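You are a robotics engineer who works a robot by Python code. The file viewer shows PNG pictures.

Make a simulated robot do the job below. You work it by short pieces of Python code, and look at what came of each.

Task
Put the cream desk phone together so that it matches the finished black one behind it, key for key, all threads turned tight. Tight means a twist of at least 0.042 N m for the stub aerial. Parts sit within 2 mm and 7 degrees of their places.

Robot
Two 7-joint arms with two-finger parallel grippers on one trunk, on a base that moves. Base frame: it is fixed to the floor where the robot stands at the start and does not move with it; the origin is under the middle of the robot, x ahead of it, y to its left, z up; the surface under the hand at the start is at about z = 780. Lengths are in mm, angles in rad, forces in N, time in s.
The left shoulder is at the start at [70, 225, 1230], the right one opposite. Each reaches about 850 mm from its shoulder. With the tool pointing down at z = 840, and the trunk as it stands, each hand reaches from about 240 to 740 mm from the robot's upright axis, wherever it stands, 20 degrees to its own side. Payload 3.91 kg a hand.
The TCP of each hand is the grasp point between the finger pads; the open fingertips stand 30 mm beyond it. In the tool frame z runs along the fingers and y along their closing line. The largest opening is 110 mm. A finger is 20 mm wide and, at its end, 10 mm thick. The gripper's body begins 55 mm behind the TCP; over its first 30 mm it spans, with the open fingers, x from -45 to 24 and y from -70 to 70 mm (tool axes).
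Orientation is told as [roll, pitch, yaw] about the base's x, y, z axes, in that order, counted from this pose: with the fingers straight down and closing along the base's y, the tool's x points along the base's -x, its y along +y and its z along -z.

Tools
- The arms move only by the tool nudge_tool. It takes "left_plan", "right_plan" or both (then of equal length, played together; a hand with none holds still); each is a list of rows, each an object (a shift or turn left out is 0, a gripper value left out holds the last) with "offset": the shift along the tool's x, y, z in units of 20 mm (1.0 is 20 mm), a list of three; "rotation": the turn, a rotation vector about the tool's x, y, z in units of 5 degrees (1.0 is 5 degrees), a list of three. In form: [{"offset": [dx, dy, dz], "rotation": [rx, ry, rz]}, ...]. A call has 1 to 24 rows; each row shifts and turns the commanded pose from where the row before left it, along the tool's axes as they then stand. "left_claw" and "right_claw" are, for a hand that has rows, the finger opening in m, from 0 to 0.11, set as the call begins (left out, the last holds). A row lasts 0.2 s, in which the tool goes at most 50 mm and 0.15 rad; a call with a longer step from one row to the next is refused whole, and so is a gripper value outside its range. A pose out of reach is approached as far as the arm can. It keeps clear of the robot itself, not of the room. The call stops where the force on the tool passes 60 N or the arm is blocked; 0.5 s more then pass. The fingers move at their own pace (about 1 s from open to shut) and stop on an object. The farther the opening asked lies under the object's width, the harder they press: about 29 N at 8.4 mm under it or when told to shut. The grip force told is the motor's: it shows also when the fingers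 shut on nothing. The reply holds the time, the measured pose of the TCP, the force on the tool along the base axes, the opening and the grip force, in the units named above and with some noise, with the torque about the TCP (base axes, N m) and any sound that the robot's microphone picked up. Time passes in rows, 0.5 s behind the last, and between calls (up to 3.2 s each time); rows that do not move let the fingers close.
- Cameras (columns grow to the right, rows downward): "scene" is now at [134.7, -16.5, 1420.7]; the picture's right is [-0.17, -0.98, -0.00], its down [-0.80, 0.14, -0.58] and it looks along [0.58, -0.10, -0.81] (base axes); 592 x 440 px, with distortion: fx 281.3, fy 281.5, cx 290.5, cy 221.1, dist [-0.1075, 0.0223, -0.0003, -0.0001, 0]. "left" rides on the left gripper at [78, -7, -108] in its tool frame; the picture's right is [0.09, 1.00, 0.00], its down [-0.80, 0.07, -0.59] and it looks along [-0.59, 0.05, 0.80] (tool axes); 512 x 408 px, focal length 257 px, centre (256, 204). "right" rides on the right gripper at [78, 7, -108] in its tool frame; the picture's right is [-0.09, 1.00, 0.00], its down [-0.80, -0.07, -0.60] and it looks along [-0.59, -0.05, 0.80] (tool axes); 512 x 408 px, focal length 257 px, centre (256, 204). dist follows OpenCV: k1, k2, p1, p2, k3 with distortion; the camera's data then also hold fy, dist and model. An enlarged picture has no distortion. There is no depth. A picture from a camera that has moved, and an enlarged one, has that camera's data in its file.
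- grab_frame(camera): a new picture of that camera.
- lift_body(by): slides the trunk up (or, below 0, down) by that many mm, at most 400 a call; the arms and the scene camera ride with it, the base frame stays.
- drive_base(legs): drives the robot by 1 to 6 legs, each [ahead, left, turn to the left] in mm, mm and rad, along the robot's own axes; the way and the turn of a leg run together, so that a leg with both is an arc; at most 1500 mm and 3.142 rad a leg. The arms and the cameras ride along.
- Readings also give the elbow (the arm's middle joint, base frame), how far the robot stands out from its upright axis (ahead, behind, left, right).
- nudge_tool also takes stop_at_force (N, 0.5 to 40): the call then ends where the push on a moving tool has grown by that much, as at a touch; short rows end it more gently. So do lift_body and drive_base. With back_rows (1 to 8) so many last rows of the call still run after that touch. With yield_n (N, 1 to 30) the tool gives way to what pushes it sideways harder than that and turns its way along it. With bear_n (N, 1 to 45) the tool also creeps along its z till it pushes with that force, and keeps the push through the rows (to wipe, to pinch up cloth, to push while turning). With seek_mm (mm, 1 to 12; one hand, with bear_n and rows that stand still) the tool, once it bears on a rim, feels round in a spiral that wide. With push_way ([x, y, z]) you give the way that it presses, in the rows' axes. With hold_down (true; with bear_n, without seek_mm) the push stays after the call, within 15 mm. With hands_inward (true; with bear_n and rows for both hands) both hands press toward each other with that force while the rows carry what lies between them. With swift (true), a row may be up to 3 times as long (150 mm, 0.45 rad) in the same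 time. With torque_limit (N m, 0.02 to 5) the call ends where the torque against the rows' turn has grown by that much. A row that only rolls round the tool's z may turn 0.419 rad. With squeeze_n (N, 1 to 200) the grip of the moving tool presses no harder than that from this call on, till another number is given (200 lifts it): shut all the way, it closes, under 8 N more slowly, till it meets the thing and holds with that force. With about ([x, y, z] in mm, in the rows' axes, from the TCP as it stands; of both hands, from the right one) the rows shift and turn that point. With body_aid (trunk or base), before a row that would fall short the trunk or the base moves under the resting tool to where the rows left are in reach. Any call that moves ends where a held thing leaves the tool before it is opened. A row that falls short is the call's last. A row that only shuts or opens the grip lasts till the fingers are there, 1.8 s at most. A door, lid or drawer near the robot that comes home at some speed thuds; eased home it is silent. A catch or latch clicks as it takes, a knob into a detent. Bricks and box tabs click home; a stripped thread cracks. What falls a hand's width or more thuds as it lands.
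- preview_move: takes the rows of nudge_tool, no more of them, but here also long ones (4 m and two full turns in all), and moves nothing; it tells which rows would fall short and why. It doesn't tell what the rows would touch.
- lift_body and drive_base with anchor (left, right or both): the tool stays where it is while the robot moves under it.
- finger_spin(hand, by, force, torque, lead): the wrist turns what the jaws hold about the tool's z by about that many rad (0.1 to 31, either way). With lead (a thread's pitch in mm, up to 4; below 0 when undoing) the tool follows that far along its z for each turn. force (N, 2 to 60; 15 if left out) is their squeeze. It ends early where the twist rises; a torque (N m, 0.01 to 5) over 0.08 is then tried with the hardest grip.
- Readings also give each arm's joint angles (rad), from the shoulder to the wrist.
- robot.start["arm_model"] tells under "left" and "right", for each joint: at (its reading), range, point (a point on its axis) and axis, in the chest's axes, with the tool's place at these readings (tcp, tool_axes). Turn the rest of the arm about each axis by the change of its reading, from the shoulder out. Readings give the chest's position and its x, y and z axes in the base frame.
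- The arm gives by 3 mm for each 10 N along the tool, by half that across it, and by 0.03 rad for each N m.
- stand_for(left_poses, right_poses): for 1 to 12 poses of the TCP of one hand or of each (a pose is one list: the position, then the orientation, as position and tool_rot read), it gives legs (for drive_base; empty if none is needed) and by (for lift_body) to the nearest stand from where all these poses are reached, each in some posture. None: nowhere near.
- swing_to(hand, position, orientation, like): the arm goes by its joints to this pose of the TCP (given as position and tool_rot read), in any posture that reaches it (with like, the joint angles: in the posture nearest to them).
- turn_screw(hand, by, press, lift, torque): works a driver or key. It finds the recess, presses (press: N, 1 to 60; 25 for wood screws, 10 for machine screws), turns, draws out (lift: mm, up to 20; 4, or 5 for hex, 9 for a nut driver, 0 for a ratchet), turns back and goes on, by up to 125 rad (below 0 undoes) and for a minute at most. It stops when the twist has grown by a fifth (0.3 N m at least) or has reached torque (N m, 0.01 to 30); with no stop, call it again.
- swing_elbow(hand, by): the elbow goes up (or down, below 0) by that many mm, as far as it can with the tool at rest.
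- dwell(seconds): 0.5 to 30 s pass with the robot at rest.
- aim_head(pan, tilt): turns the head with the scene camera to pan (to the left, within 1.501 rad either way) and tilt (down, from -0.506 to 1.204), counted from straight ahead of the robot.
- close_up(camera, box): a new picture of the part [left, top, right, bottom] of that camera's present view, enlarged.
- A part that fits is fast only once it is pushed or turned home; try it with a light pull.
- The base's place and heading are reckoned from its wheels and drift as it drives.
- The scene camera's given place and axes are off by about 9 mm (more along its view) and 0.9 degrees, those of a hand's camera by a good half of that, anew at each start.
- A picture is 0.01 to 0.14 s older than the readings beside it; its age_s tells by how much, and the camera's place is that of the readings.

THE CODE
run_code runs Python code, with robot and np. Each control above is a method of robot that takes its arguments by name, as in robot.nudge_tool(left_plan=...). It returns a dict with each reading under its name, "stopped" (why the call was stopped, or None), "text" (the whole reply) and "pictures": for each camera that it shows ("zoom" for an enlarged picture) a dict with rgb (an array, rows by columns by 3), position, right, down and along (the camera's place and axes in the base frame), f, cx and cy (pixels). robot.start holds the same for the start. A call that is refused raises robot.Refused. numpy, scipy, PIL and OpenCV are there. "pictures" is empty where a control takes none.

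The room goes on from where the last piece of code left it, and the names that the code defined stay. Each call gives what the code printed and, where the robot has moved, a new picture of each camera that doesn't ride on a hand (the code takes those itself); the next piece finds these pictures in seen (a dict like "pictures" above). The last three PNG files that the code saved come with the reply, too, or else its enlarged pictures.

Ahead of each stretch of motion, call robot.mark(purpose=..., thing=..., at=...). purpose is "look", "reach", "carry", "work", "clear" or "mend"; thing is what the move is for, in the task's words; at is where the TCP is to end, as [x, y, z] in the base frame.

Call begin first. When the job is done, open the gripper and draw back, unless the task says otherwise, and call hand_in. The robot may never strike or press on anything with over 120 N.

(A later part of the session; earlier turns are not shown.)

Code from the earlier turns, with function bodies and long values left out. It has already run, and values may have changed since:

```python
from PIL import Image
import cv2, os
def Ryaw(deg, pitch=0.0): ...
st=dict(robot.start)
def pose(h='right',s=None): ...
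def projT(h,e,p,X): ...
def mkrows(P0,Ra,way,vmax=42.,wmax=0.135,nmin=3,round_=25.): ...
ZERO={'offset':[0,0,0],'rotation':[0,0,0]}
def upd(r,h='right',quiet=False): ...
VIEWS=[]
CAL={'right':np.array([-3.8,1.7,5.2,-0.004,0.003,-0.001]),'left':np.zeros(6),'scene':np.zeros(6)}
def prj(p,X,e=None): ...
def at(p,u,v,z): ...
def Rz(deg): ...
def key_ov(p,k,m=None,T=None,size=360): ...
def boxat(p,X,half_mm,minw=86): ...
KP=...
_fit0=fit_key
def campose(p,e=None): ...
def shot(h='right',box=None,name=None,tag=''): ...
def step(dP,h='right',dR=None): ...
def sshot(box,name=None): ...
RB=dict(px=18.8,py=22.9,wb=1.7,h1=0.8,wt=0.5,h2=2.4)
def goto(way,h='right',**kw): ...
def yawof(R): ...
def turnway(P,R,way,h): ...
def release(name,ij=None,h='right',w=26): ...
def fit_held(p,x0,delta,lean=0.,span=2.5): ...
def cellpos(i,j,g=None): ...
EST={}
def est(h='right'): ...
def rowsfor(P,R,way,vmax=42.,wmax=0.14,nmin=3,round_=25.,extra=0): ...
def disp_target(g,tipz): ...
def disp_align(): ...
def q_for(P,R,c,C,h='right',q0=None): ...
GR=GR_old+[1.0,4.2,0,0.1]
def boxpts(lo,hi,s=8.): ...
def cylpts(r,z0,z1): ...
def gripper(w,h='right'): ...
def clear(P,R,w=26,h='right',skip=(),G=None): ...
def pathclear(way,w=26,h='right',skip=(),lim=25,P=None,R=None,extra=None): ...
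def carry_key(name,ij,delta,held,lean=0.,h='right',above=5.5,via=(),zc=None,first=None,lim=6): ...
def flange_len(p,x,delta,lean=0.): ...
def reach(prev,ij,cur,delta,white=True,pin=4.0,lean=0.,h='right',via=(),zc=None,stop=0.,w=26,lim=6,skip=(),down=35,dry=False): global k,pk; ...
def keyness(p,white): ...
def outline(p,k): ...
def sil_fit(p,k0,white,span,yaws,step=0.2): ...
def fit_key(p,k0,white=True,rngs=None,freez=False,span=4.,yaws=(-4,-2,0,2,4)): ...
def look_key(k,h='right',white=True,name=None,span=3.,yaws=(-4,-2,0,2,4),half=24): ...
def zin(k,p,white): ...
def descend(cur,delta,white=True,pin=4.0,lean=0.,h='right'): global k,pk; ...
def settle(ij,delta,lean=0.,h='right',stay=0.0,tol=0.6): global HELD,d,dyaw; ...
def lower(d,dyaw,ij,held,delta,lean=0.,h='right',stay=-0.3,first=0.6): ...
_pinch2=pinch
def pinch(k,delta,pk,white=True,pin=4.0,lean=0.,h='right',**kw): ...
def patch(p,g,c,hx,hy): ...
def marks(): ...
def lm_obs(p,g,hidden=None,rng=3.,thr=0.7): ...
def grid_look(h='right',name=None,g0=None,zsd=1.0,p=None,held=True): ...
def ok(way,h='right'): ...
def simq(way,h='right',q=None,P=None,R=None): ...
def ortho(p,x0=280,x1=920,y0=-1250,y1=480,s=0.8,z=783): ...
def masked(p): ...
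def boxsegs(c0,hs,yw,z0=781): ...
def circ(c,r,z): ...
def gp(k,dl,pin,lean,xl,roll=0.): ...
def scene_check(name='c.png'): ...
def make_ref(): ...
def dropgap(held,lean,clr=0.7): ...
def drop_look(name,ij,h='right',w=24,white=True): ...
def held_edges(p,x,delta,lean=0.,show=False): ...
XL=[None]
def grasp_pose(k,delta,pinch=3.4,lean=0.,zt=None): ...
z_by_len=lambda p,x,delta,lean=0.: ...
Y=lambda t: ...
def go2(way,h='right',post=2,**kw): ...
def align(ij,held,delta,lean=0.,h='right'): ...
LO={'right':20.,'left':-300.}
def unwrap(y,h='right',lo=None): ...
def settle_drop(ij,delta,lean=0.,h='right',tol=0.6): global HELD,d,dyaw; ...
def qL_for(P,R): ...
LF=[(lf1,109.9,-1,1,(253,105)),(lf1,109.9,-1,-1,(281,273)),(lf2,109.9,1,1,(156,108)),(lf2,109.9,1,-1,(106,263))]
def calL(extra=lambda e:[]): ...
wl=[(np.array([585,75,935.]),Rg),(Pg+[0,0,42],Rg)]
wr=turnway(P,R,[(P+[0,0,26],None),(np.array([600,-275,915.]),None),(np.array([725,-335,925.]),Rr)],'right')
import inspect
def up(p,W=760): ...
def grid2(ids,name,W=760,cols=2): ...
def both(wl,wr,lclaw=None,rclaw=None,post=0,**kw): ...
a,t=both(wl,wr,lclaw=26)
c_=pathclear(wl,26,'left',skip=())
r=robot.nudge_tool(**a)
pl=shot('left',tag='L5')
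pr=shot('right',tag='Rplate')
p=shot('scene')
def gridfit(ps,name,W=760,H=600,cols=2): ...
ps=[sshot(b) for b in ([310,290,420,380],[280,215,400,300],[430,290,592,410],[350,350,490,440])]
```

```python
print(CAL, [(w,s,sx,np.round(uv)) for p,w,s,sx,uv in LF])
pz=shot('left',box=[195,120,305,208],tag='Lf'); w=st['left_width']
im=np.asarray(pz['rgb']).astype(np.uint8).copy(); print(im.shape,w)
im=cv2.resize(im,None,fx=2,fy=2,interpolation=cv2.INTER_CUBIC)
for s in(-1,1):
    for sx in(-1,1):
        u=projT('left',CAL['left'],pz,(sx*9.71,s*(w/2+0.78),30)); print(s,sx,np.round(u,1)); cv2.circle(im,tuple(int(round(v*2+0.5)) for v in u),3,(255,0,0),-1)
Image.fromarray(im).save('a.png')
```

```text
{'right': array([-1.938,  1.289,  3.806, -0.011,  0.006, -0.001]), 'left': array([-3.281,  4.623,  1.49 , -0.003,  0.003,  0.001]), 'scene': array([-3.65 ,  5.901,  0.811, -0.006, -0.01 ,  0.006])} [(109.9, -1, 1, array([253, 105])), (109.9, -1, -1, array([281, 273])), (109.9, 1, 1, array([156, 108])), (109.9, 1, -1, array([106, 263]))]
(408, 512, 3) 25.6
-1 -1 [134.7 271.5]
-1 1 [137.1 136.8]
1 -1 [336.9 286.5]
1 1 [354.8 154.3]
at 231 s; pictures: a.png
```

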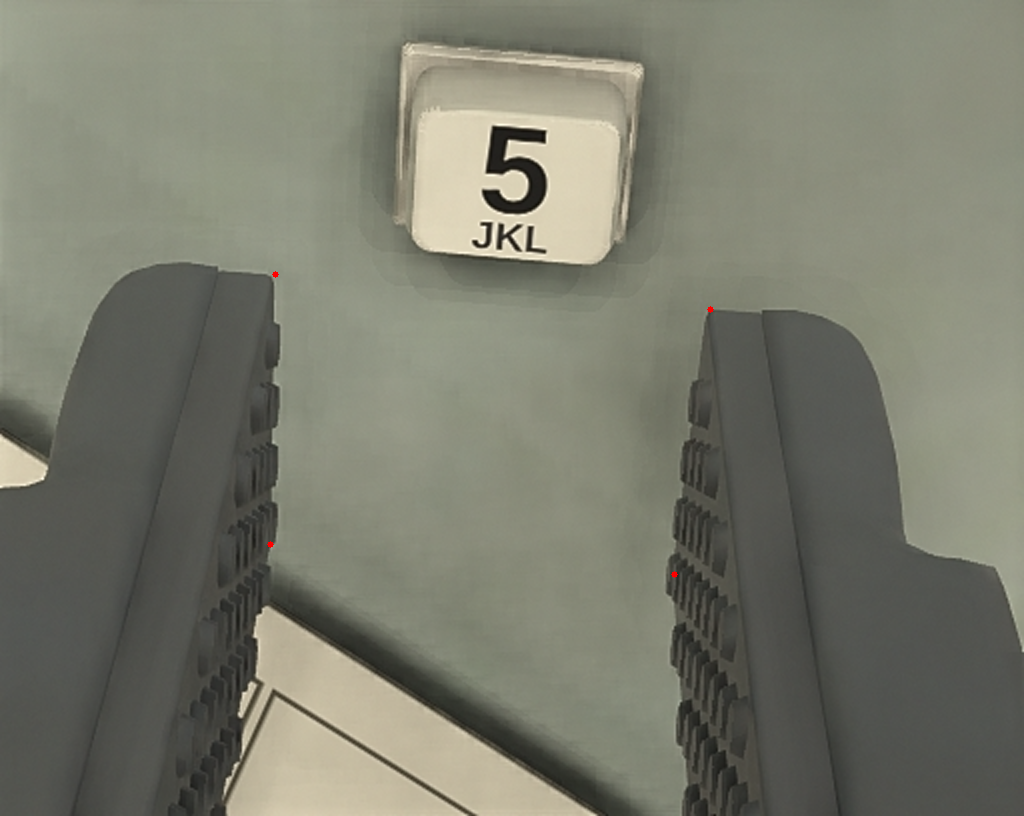

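```python
LF+=[(pz,w,-1,1,np.array([135.8,137.2])),(pz,w,1,1,np.array([354.7,155.0]))]; calL()
cur='5'; delta=180; lean=0.
k,im,pk=look_key(KP['5'],'left',white=True,span=6); KP['5']=k; V5=[pk]
Pg,Rg=grasp_pose(k,delta,4.0,lean); print(Pg,yawof(Rg),pose('left')[0],{n:round(v) for n,v in clear(Pg,Rg,26,'left').items() if v<30})
Image.fromarray(im).save('a.png')
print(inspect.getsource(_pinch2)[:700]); print(XL)
```

```text
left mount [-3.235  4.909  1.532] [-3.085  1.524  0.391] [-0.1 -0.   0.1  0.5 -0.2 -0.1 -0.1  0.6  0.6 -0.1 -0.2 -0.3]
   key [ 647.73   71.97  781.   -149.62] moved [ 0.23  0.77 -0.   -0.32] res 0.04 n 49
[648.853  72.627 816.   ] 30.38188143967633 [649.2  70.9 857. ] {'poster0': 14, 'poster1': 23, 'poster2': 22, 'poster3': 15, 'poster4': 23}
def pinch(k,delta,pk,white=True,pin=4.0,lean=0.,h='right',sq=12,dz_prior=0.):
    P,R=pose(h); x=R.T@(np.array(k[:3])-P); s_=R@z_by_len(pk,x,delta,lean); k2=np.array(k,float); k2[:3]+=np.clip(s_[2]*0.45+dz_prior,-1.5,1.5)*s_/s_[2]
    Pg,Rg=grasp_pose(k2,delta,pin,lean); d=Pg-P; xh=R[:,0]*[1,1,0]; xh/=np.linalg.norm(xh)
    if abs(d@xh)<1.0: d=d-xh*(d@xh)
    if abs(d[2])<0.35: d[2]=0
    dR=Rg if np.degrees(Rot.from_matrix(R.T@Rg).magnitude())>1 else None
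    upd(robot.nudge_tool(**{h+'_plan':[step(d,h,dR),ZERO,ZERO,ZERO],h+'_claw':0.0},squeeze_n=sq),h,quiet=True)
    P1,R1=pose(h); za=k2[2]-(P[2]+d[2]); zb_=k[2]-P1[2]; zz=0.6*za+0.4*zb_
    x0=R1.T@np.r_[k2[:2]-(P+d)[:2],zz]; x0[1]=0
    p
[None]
at 231 s; pictures: a.png
```

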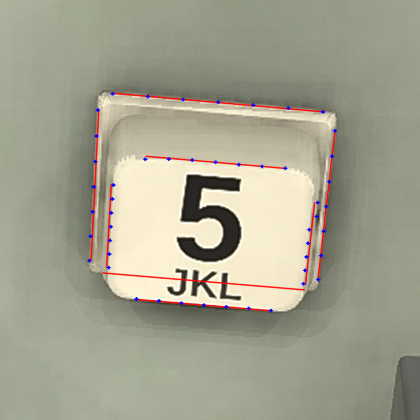

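```python
robot.mark(purpose='reach',thing='key 5',at=Pg.tolist())
EST['left']=pose('left')[0]; goto([(Pg+[0,0,1.0],Rg)],'left',nmin=4)
k_old=k.copy(); k,im,pk=look_key(k,'left',white=True,span=3); KP['5']=k; V5.append(pk)
P,R=pose('left'); x=R.T@(k[:3]-P); print(x, R@z_by_len(pk,x,delta,lean), grasp_pose(k,delta,4.0,0)[0]-P)
pz2=shot('left',box=[195,120,305,208]); gridfit([im,pz2],'a.png',W=600,H=480)
```

```text
t 231.8 left [648.6, 72.6, 817.5] [-0.06  0.29 30.54] w 25.6 grip 0.1 F [-0.2, 0.2, -0.2] q [ 1.5   0.28 -2.08  0.93 -1.1   0.26  2.49] STOP: None
    ["left joints allow a turn about the tool's z of: [5.76, -0.698]"]
   err [-0.25 -0.03  0.5 ]
   key [ 648.04   72.25  781.   -149.39] moved [0.31 0.28 0.   0.23] res 0.067 n 49
[ 0.475  0.023 36.503] [ 0.  0. -0.] [ 0.559  0.316 -1.5  ]
at 232 s; pictures: scene, a.png
```

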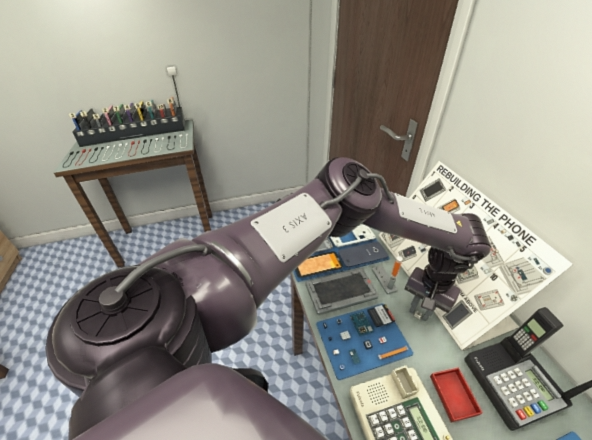

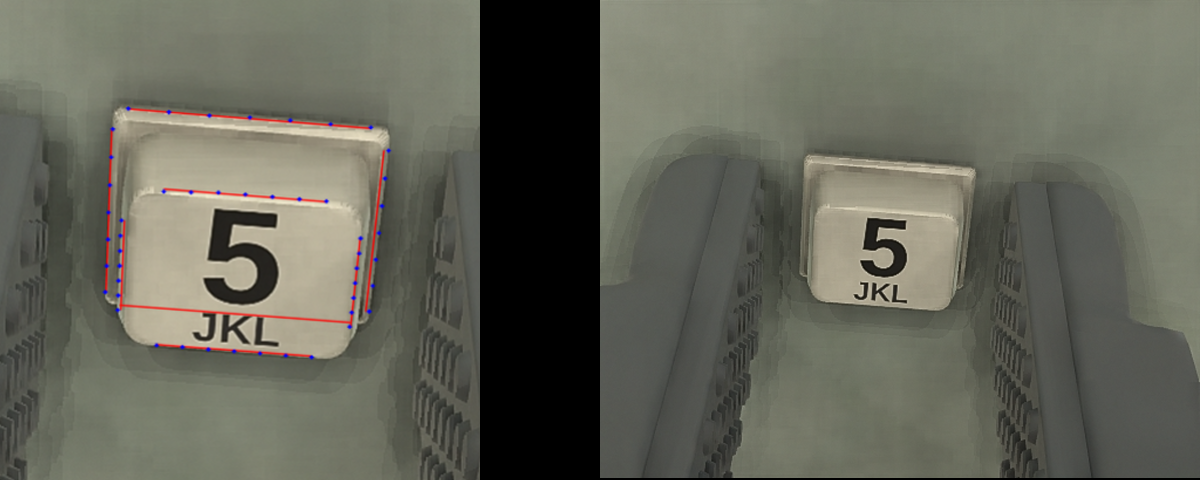

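```python
for p in V5:
    k2,m,r_=_fit0(p,k if p is V5[1] else k_old,white=True,rngs=(0.35,0.3,0.3),freez=True); print(k2.round(2),round(r_,3))
# same check on right-hand views for reference
n=0
for p in VIEWS[::-1]:
    if p['hand']=='right' and p['tag']=='key' and n<8:
        c=campose(p)[0]; X=at(p,p['rgb'].shape[1]/2,p['rgb'].shape[0]/2,785); nm=min(KP,key=lambda a:np.linalg.norm(KP[a][:2]-X[:2]))
        if nm in('RDL','MUTE','CALL','END'): continue
        kk,m,r_=fit_key(p,KP[nm],white=True,span=3); k2,m,r_=_fit0(p,kk,white=True,rngs=(0.35,0.3,0.3),freez=True); print(nm,(k2-kk).round(2),round(r_,3)); n+=1
```

```text
[ 647.91   72.1   780.47 -149.56] 0.052
[ 646.79   71.66  783.73 -149.41] 0.105
4 [-0.58  0.65  1.32 -0.16] 0.087
4 [-0.34  0.43  0.94 -0.03] 0.047
4 [ 0.66 -1.28 -1.95 -1.04] 0.163
# [-0.24  0.05  0.47 -0.05] 0.067
0 [-0.52  0.58  1.05 -0.17] 0.09
0 [ 0.07 -0.08 -0.17  0.  ] 0.051
# [-0.21  0.    0.31 -0.07] 0.139
4 [-0.2   0.43  0.4  -0.13] 0.151
at 232 s; pictures: none, as the robot has not moved
```

```python
robot.mark(purpose='reach',thing='key 5',at=grasp_pose(k,delta,4.0,0)[0].tolist())
HELD,im=pinch(k,delta,pk,white=True,pin=4.0,lean=0.,h='left')
pz2=shot('left',box=[195,120,305,208]); gridfit([im,pz2],'a.png',W=600,H=480); print(pose('left')[0],st['left_force'])
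```

```text
length says table at 781.0 correct [ 0.01 -0.01 -1.5 ] w 16.2 grip 7.8 za,zb -35.0 -33.7 t 232.8
   held [ 0.95  0.   34.48] tilt,twist [1.57 0.29] res 0.056 10
   along sight: by length 0.0 by side shift 1.17 -> held [ 0.87  0.   34.64]
[649.7  72.4 814.7] [-0.7, -0.3, 0.2]
at 233 s; pictures: scene, a.png
```

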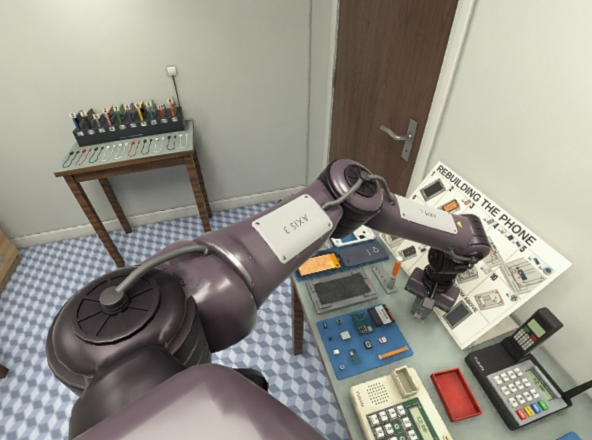

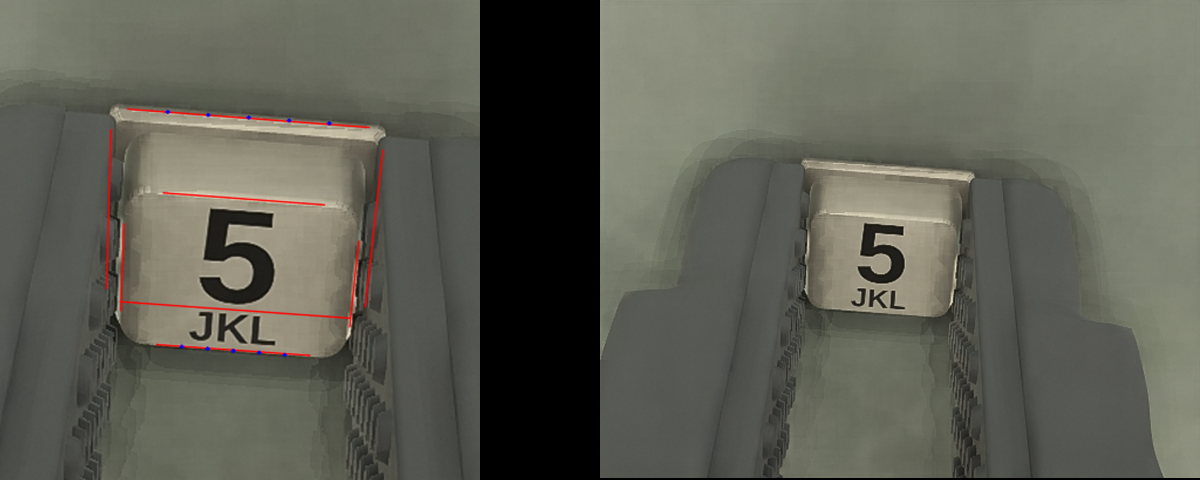

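```python
ij=(1,1); h='left'
P,R=pose(h); Rp=Ryaw(GR[3]+delta,0); cell=cellpos(*ij); seat=cell-Rp@HELD; print(seat,LO)
way=[(np.array([P[0]-2,P[1]-1,P[2]+30]),None),(np.array([590,25,885.]),None),(np.array([480,-85,888.]),None),(np.array([seat[0],seat[1],seat[2]+30]),Rp),(seat+[0,0,11.5],Rp)]
way=turnway(P,R,way,h); print([(w[0].round(),round(yawof(w[1]))) for w in way])
c_=pathclear(way,16,h,skip=('keys','phone'),extra=HELD[None]); print(ok(way,h)); simq(way,h); print(len(rowsfor(P,R,way)[0]),rowsfor(P,R,way)[1])
```

```text
[ 440.712 -127.742  845.339] {'right': 20.0, 'left': -300.0}
[(array([649.,  72., 827.]), 30), (array([648.,  71., 845.]), 18), (array([590.,  25., 885.]), -39), (array([480., -85., 888.]), -144), (array([ 441., -128.,  875.]), 175), (array([ 441., -128.,  857.]), 175)]
   clearance {'cradle': 16, 'poster0': 17, 'poster2': 23, 'poster3': 14, 'poster4': 22}
True
   joint margins [1.02 0.59 0.28 0.44 0.35 1.69 0.52] end [ 1.89  0.18 -2.29  2.05 -0.86  0.   -0.23]
24 True
at 233 s; pictures: scene
```

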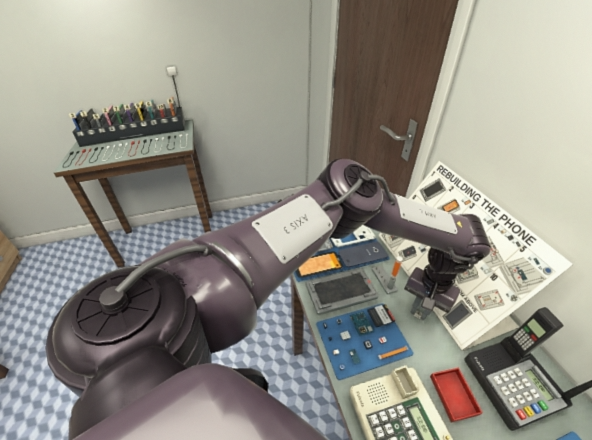

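```python
robot.mark(purpose='carry',thing='key 5',at=seat.tolist()); goto(way,h,post=0)
d,dyaw,HELD=align(ij,HELD,delta,0.,h)
pl=shot('left',tag='L5b'); Image.fromarray(up(pl,1024)).save('b.png')
```

```text
t 238.1 left [441.3, -129.1, 854.8] [  0.     0.   175.33] w 15.8 grip 11.5 F [-0.2, 0.5, -0.3] q [ 1.91  0.17 -2.31  2.07 -0.82 -0.   -0.22] STOP: None
    ["left joints allow a turn about the tool's z of: [2.967, -3.316]"]
   err [ 0.59 -1.36 -2.04]
   grid [ 433.36 -138.74  810.31   -4.2 ] vs [ 1.41 -0.79  0.31  0.38] sd [0.33 0.08 0.46 0.11] dots 0 ribs 0 marks 9 mark res 0.49
   held [ 1.17 -0.   34.64] tilt,twist [2.2  0.22] res 0.118 10
   to seat [ 0.75  0.63 -9.16] yaw 0.47
at 238 s; pictures: scene, a.png, b.png
```

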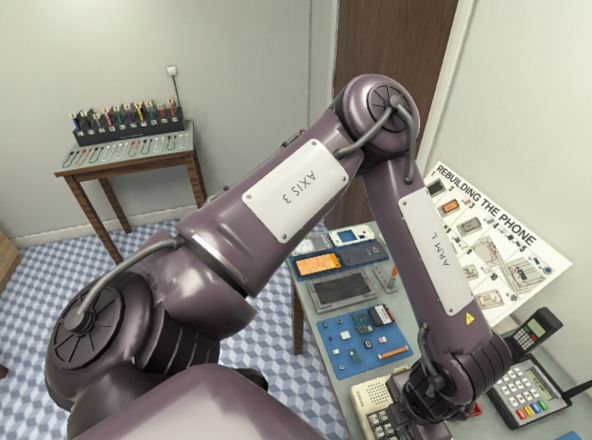

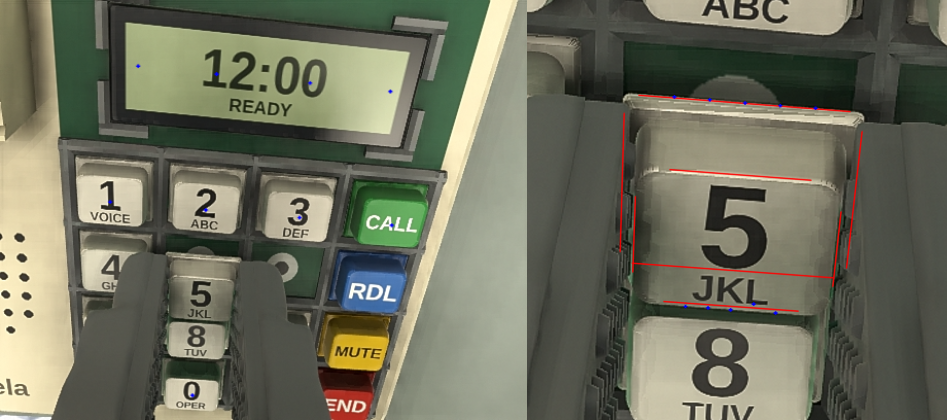

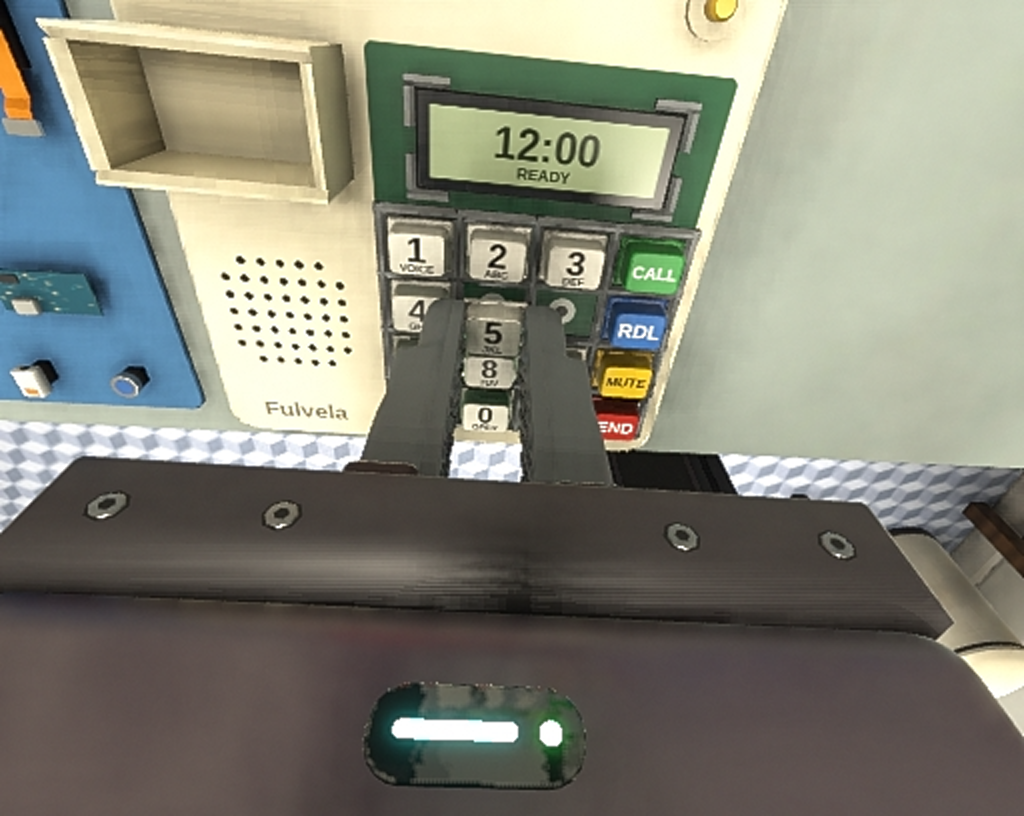

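```python
pg=[p for p in VIEWS if p['tag']=='grid'][-1]
g=np.array([433.36,-138.74,810.31,-4.2]); sc=pg['f']/((g[:3]-campose(pg)[0])@campose(pg)[1][:,2]); print(sc,pg['rgb'].shape)
for n,cc,u,q_ in lm_obs(pg,g,None if False else (lambda X: np.zeros(len(X),bool)),rng=1.5):
    print(n,((prj(pg,cc@Rz(g[3]).T+g[:3])-u)/sc).round(2),np.round(q_,2))
ims=[]
for ij_ in [(0,0),(0,1),(0,2),(0,3),(1,3)]:
    k0=np.r_[cellpos(*ij_,g),g[3]]; p=shot('left',box=boxat({'hand':'left','TP':pg['TP'],'TR':pg['TR']},k0[:3]+[0,0,4],20))
    kk,m,r_=_fit0(p,k0,white=True if ij_[1]<3 else None,rngs=(0.8,0.5,0.4)); print(ij_,(kk-k0).round(2),round(r_,3)); ims.append(key_ov(p,kk,m,size=400))
gridfit(ims,'a.png',W=400,H=400,cols=3)
print(RB)
```

```text
3.4676462340307945 (408, 512, 3)
('k', 0, 2) [-0.06 -0.69] 0.98
('k', 0, 0) [-0.62 -0.44] 0.98
('k', 2, 3) [ 0.33 -0.36] 0.97
('k', 0, 1) [-0.36 -0.57] 0.99
('k', 2, 1) [-0.05 -0.17] 0.97
d1 [0.01 0.85] 0.96
d2 [0.39 0.71] 0.93
d3 [0.97 0.37] 0.96
d4 [-0.49  1.13] 0.96
('k', 0, 3) [ 0.28 -0.81] 0.97
('k', 3, 3) [ 0.42 -0.2 ] 0.87
('k', 3, 1) [ 0.04 -0.06] 0.98
(0, 0) [-0.39 -0.43 -0.    0.12] 0.158
(0, 1) [-0.34 -0.44 -0.    0.39] 0.157
(0, 2) [-0.6   0.07 -0.    0.21] 0.117
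(0, 3) [-0.45 -0.16 -0.    0.15] 0.087
(1, 3) [-0.31  0.29 -0.   -0.02] 0.117
{'px': np.float64(18.945597189492805), 'py': np.float64(22.94479271799753), 'wb': np.float64(1.8799156153359458), 'h1': np.float64(0.8365628569945428), 'wt': 0.5, 'h2': 2.4}
at 238 s; pictures: a.png
```

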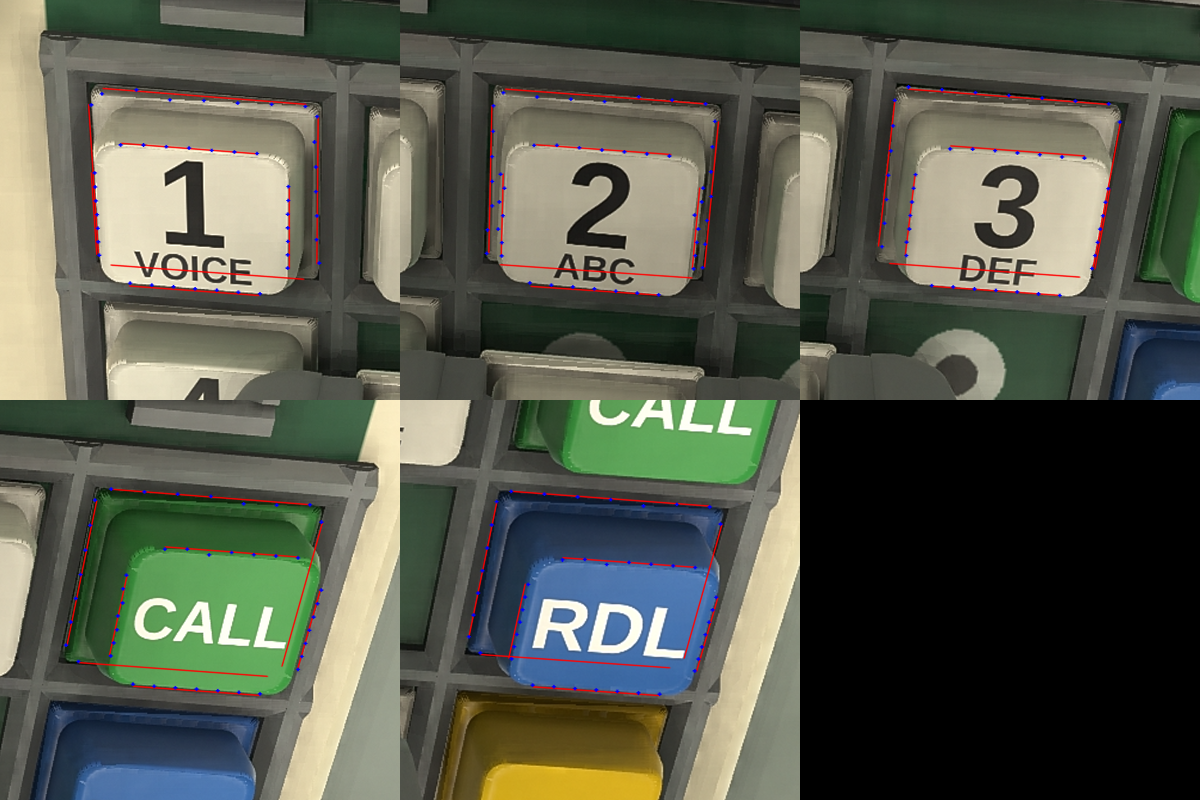

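```python
def key_grid(h,g,ijs=((0,0),(0,1),(0,2),(0,3),(1,3))):
    P,R=pose(h); e=[]
    for ij_ in ijs:
        k0=np.r_[cellpos(*ij_,g),g[3]]; p=shot(h,box=boxat({'hand':h,'TP':P,'TR':R},k0[:3]+[0,0,4],20)); VIEWS.pop()
        kk,m,r_=_fit0(p,k0,white=True if ij_[1]<3 else None,rngs=(0.8,0.5,0.4)); e.append(kk[:2]-k0[:2])
    return np.mean(e,0)
d=d+[-0.4,-0.15,0]; gap=dropgap(HELD,0); dz=d[2]+gap; print(d,gap,dz)
n=3; rows=[step([d[0]*0.72,d[1]*0.85,dz/n],h)]+[step([0,0,dz/n],h)]*(n-1)
r=upd(robot.nudge_tool(left_plan=rows,stop_at_force=2.5),h)
g,im=grid_look(h); e=key_grid(h,g); P,R=pose(h); d=cellpos(*ij,g)+np.r_[e,0]-(P+R@HELD); print('to seat',d.round(2),e.round(2))
p=shot(h,box=[195,110,305,198],tag='held'); x,imh,y=fit_held(p,HELD,delta,0,span=0.5); gridfit([p,imh],'a.png',W=760,H=600)
```

```text
[ 0.351  0.48  -9.155] 5.0607869515151656 -4.094387559111869
t 239.0 left [440.9, -126.7, 851.6] [  0.     0.11 175.44] w 15.8 grip 11.5 F [0.0, -0.5, -0.2] q [ 1.84  0.22 -2.26  2.05 -0.9  -0.04 -0.26] STOP: None
    ["left joints allow a turn about the tool's z of: [2.793, -3.491]"]
   grid [ 432.75 -137.56  810.26   -4.08] vs [0.8  0.39 0.26 0.5 ] sd [0.18 0.13 0.32 0.16] dots 0 ribs 0 marks 8 mark res 0.44
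to seat [ 0.25 -0.75 -6.01] [-0.21 -0.18]
   held [ 1.2  -0.   34.64] tilt,twist [2.24 0.18] res 0.116 10
at 239 s; pictures: scene, a.png
```

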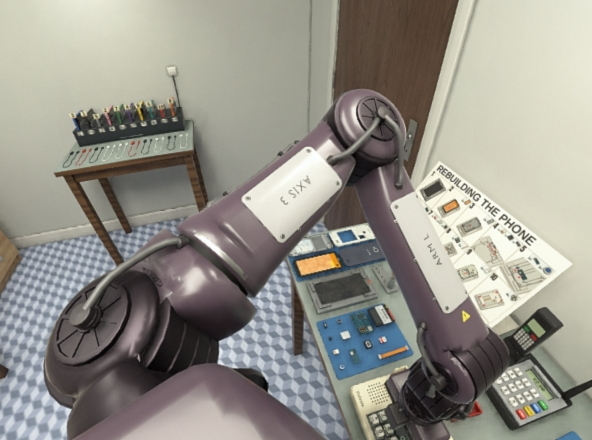

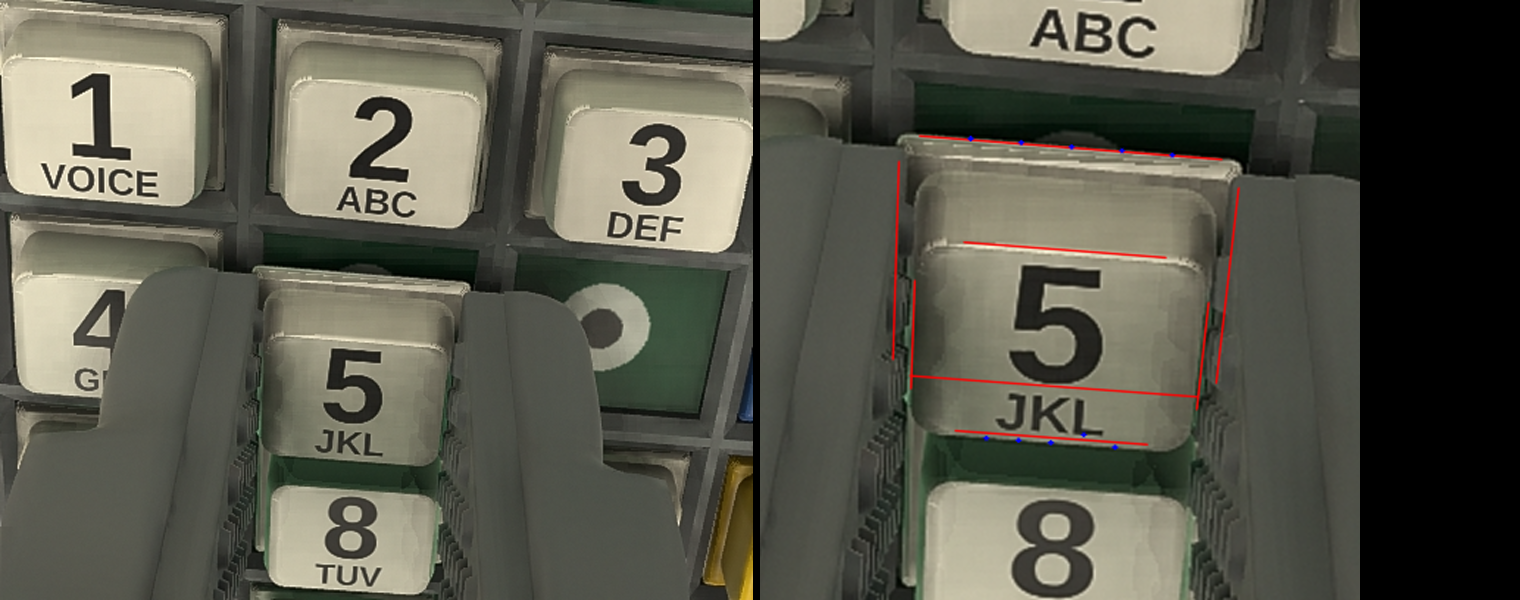

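```python
r=upd(robot.nudge_tool(left_plan=[step([0,-0.55,-0.9],h)],stop_at_force=2.5),h)
g,im=grid_look(h); e=key_grid(h,g); P,R=pose(h); d=cellpos(*ij,g)+np.r_[e,0]-(P+R@HELD); print('to seat',d.round(2),e.round(2))
p=shot(h,box=[195,110,305,198],tag='held')
if abs(d[0]-0.15)<0.7 and abs(d[1])<0.55:
    release('key 5',ij,h,23); p2=shot(h,box=[195,110,305,198],tag='dropped'); gridfit([p,p2],'a.png')
else: gridfit([p],'a.png')
```

```text
t 239.5 left [441.1, -126.9, 851.2] [ -0.11   0.11 175.44] w 15.8 grip 11.3 F [0.4, -0.8, -0.2] q [ 1.84  0.22 -2.26  2.05 -0.9  -0.04 -0.26] STOP: None
    ["left joints allow a turn about the tool's z of: [2.793, -3.491]"]
   grid [ 433.21 -137.47  810.8    -4.18] vs [1.26 0.48 0.8  0.4 ] sd [0.35 0.09 0.47 0.11] dots 0 ribs 0 marks 9 mark res 0.5
to seat [ 0.29 -0.51 -5.06] [-0.44 -0.14]
at 241 s; pictures: scene, a.png
```

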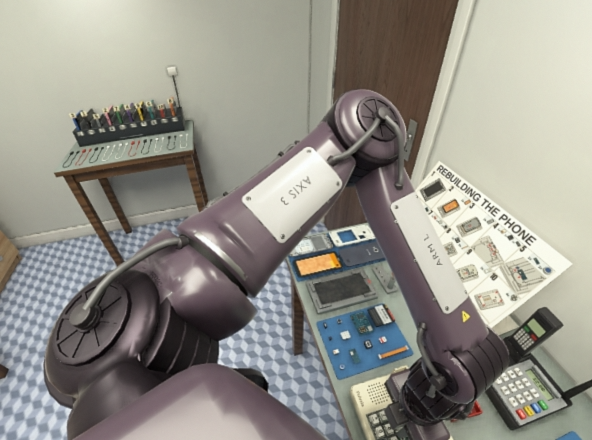

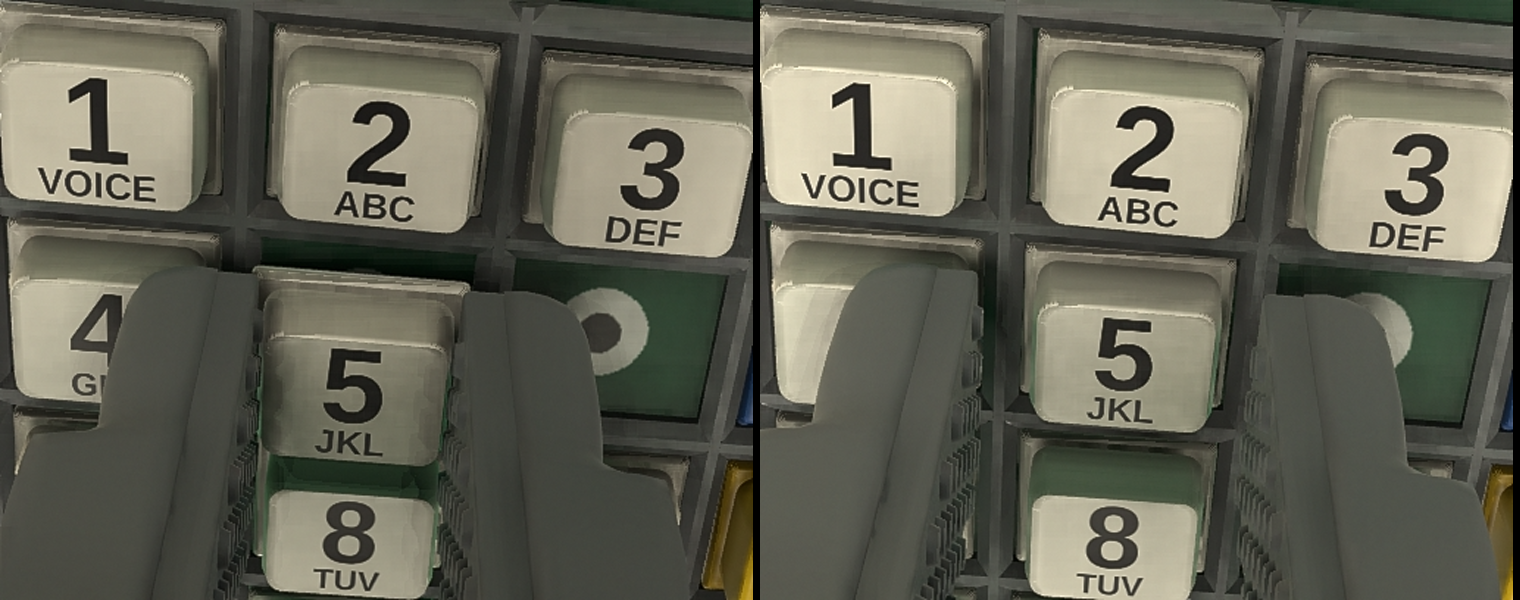

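```python
pl=shot('left',box=[256,200,512,408],tag='floor')
robot.mark(purpose='look',thing='key 6',at=pose('right')[0].tolist())
upd(robot.aim_head(pan=-1.2,tilt=0.85),'right',quiet=True)
p=shot('scene'); Image.fromarray(cv2.resize(np.asarray(p['rgb']),None,fx=2.4,fy=2.4,interpolation=cv2.INTER_CUBIC)).save('a.png'); print(st['right_elbow'] if 'right_elbow' in st else [k_ for k_ in st if 'elbow' in k_])
```

```text
[559.7, -557.5, 1296.8]
at 244 s; pictures: scene, a.png
```

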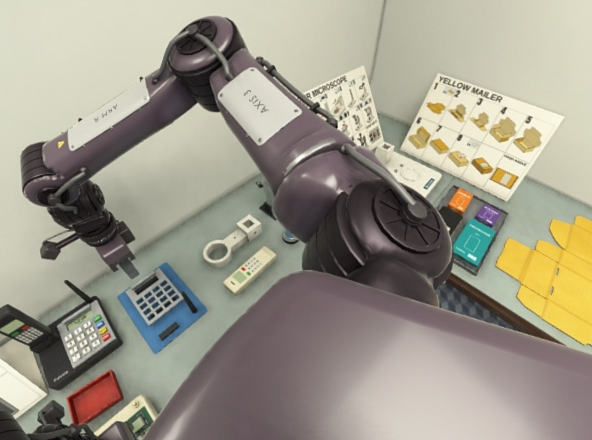

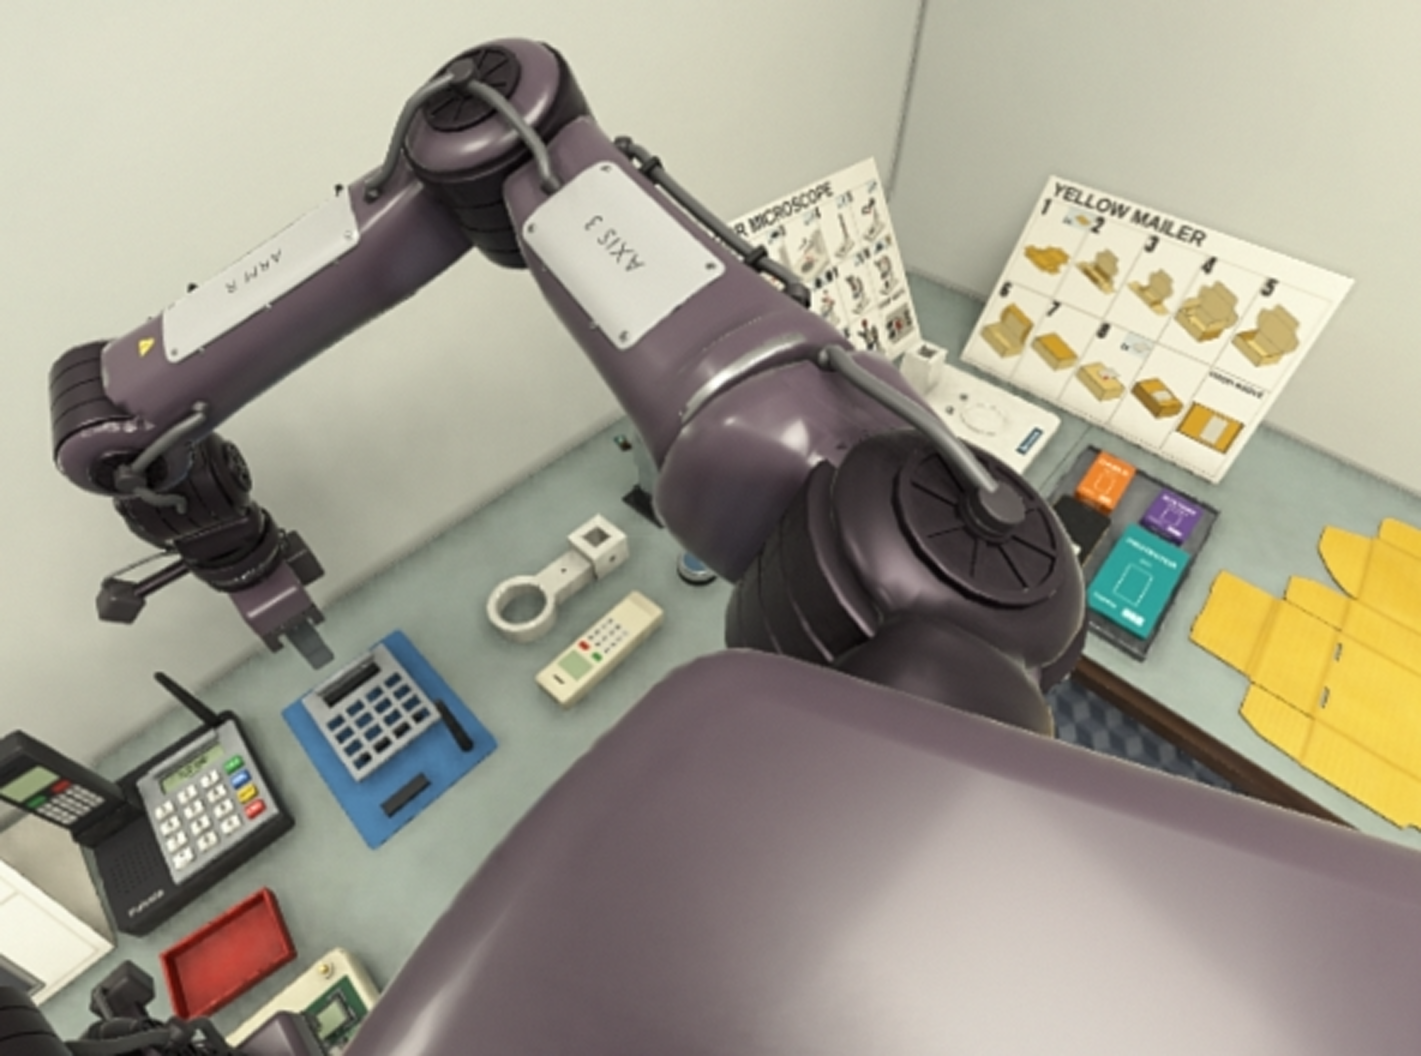

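```python
def ortho(p,x0=250,x1=900,y0=-1400,y1=-600,z=786,s=0.75):
    xs=np.arange(x1,x0,-1/s); ys=np.arange(y1,y0,-1/s); X,Y=np.meshgrid(xs,ys,indexing='ij'); W=np.stack([X,Y,0*X+z],-1)
    c,Rc=campose(p); dd=(W-c)@Rc; U=prj(p,W).astype(np.float32); bad=(dd[...,2]<10)|(np.hypot(dd[...,0],dd[...,1])>1.7*dd[...,2]); U[bad]=-10
    return cv2.remap(np.asarray(p['rgb']).astype(np.uint8),U[...,0],U[...,1],cv2.INTER_CUBIC)
ps0=dict(robot.start['pictures']['scene']); ps0['hand']='scene'
gridfit([ortho(p) for p in (ps0,VIEWS[0],VIEWS[201],VIEWS[27],VIEWS[28],VIEWS[200])],'a.png',W=600,H=490,cols=3)
gridfit([VIEWS[26],VIEWS[27],VIEWS[28],pl],'b.png')
```

```text
at 244 s; pictures: a.png, b.png
```

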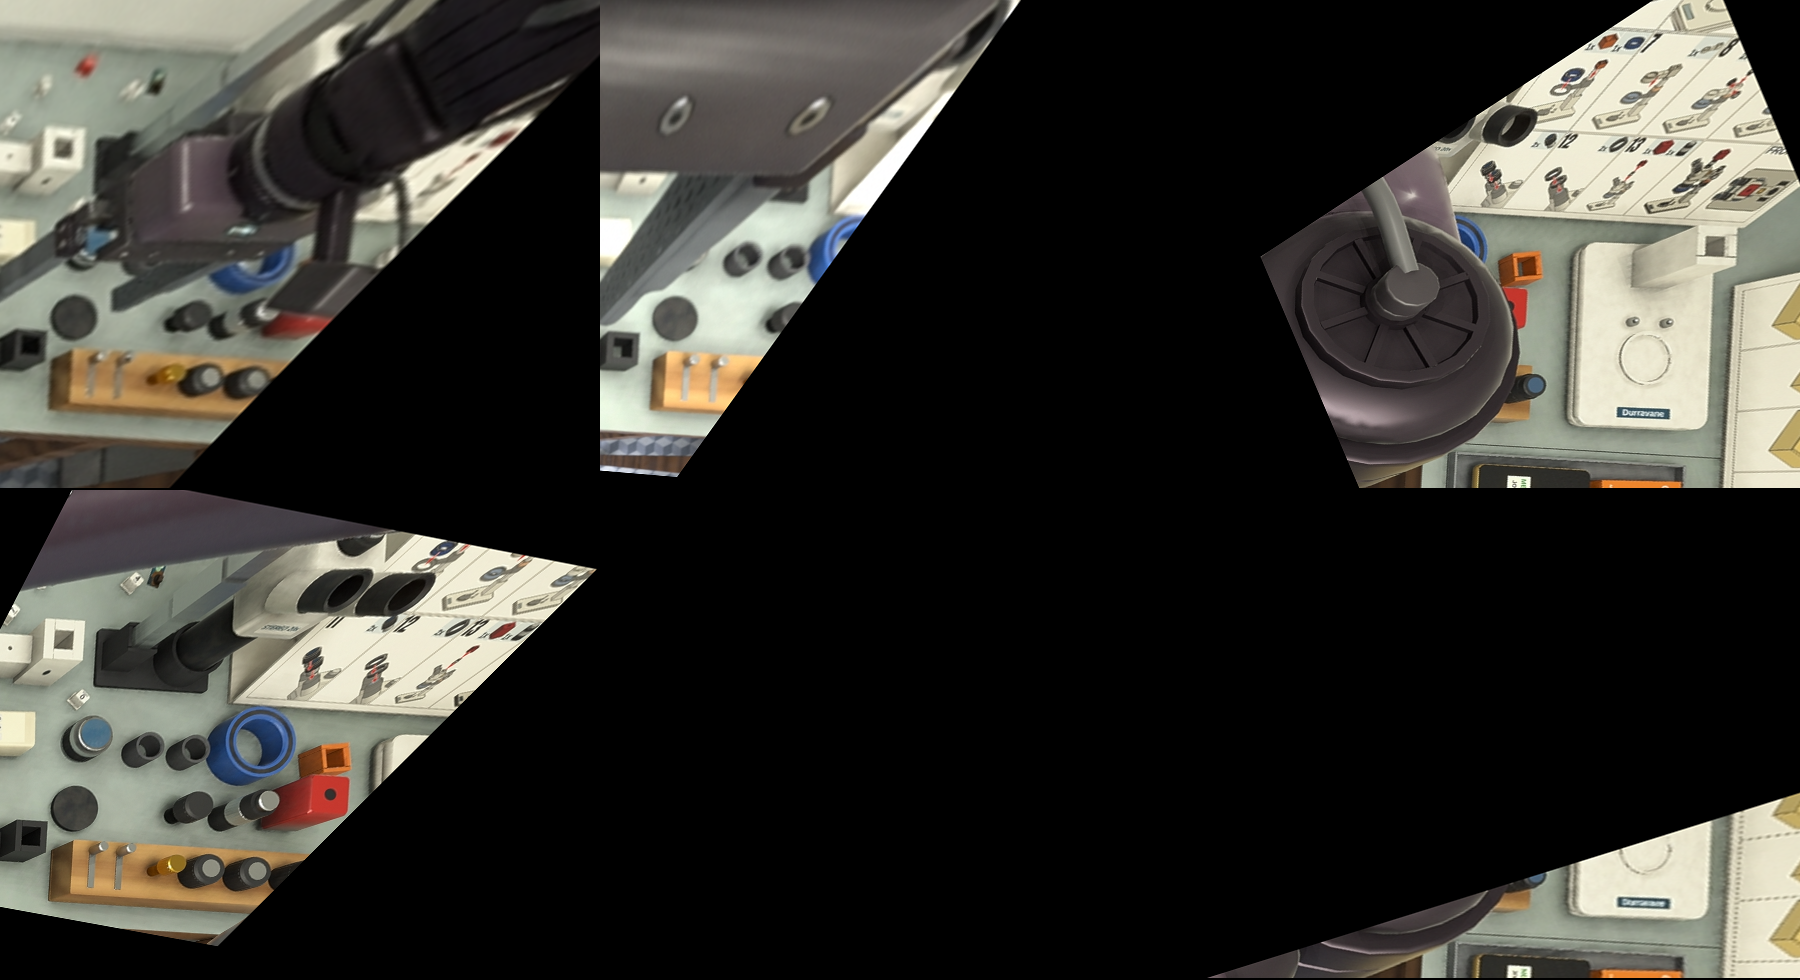

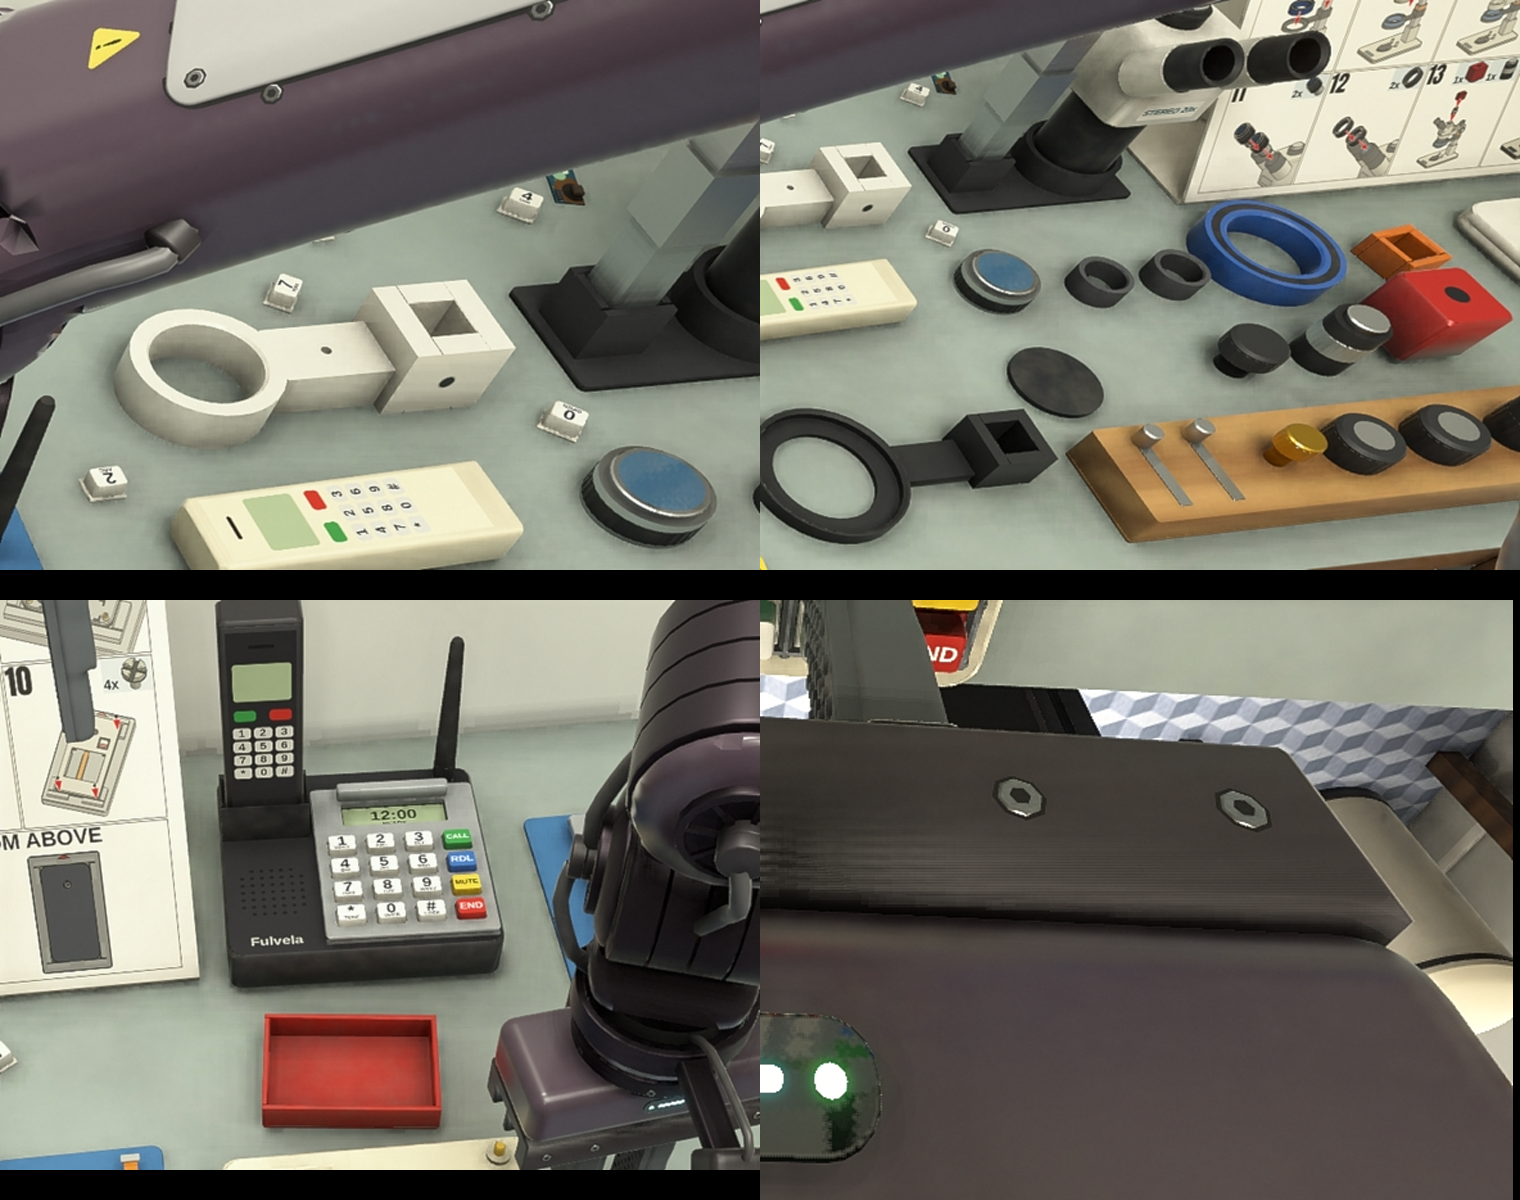

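```python
ims=[ortho(p,x0=640,x1=920,y0=-330,y1=60,z=786,s=1.9) for p in (VIEWS[117],VIEWS[28],[p for p in VIEWS if p['hand']=='scene' and p['t']>230][7],shot('scene'))]
gridfit(ims,'a.png',W=745,H=535)
pa=shot('right',box=[140,30,330,190],tag='plate'); pb=shot('right',box=[230,0,512,225]); pc=sshot([0,270,130,400]); pd=sshot([350,90,440,190]); gridfit([pa,pb,pc,pd],'b.png')
```

```text
at 244 s; pictures: a.png, b.png
```

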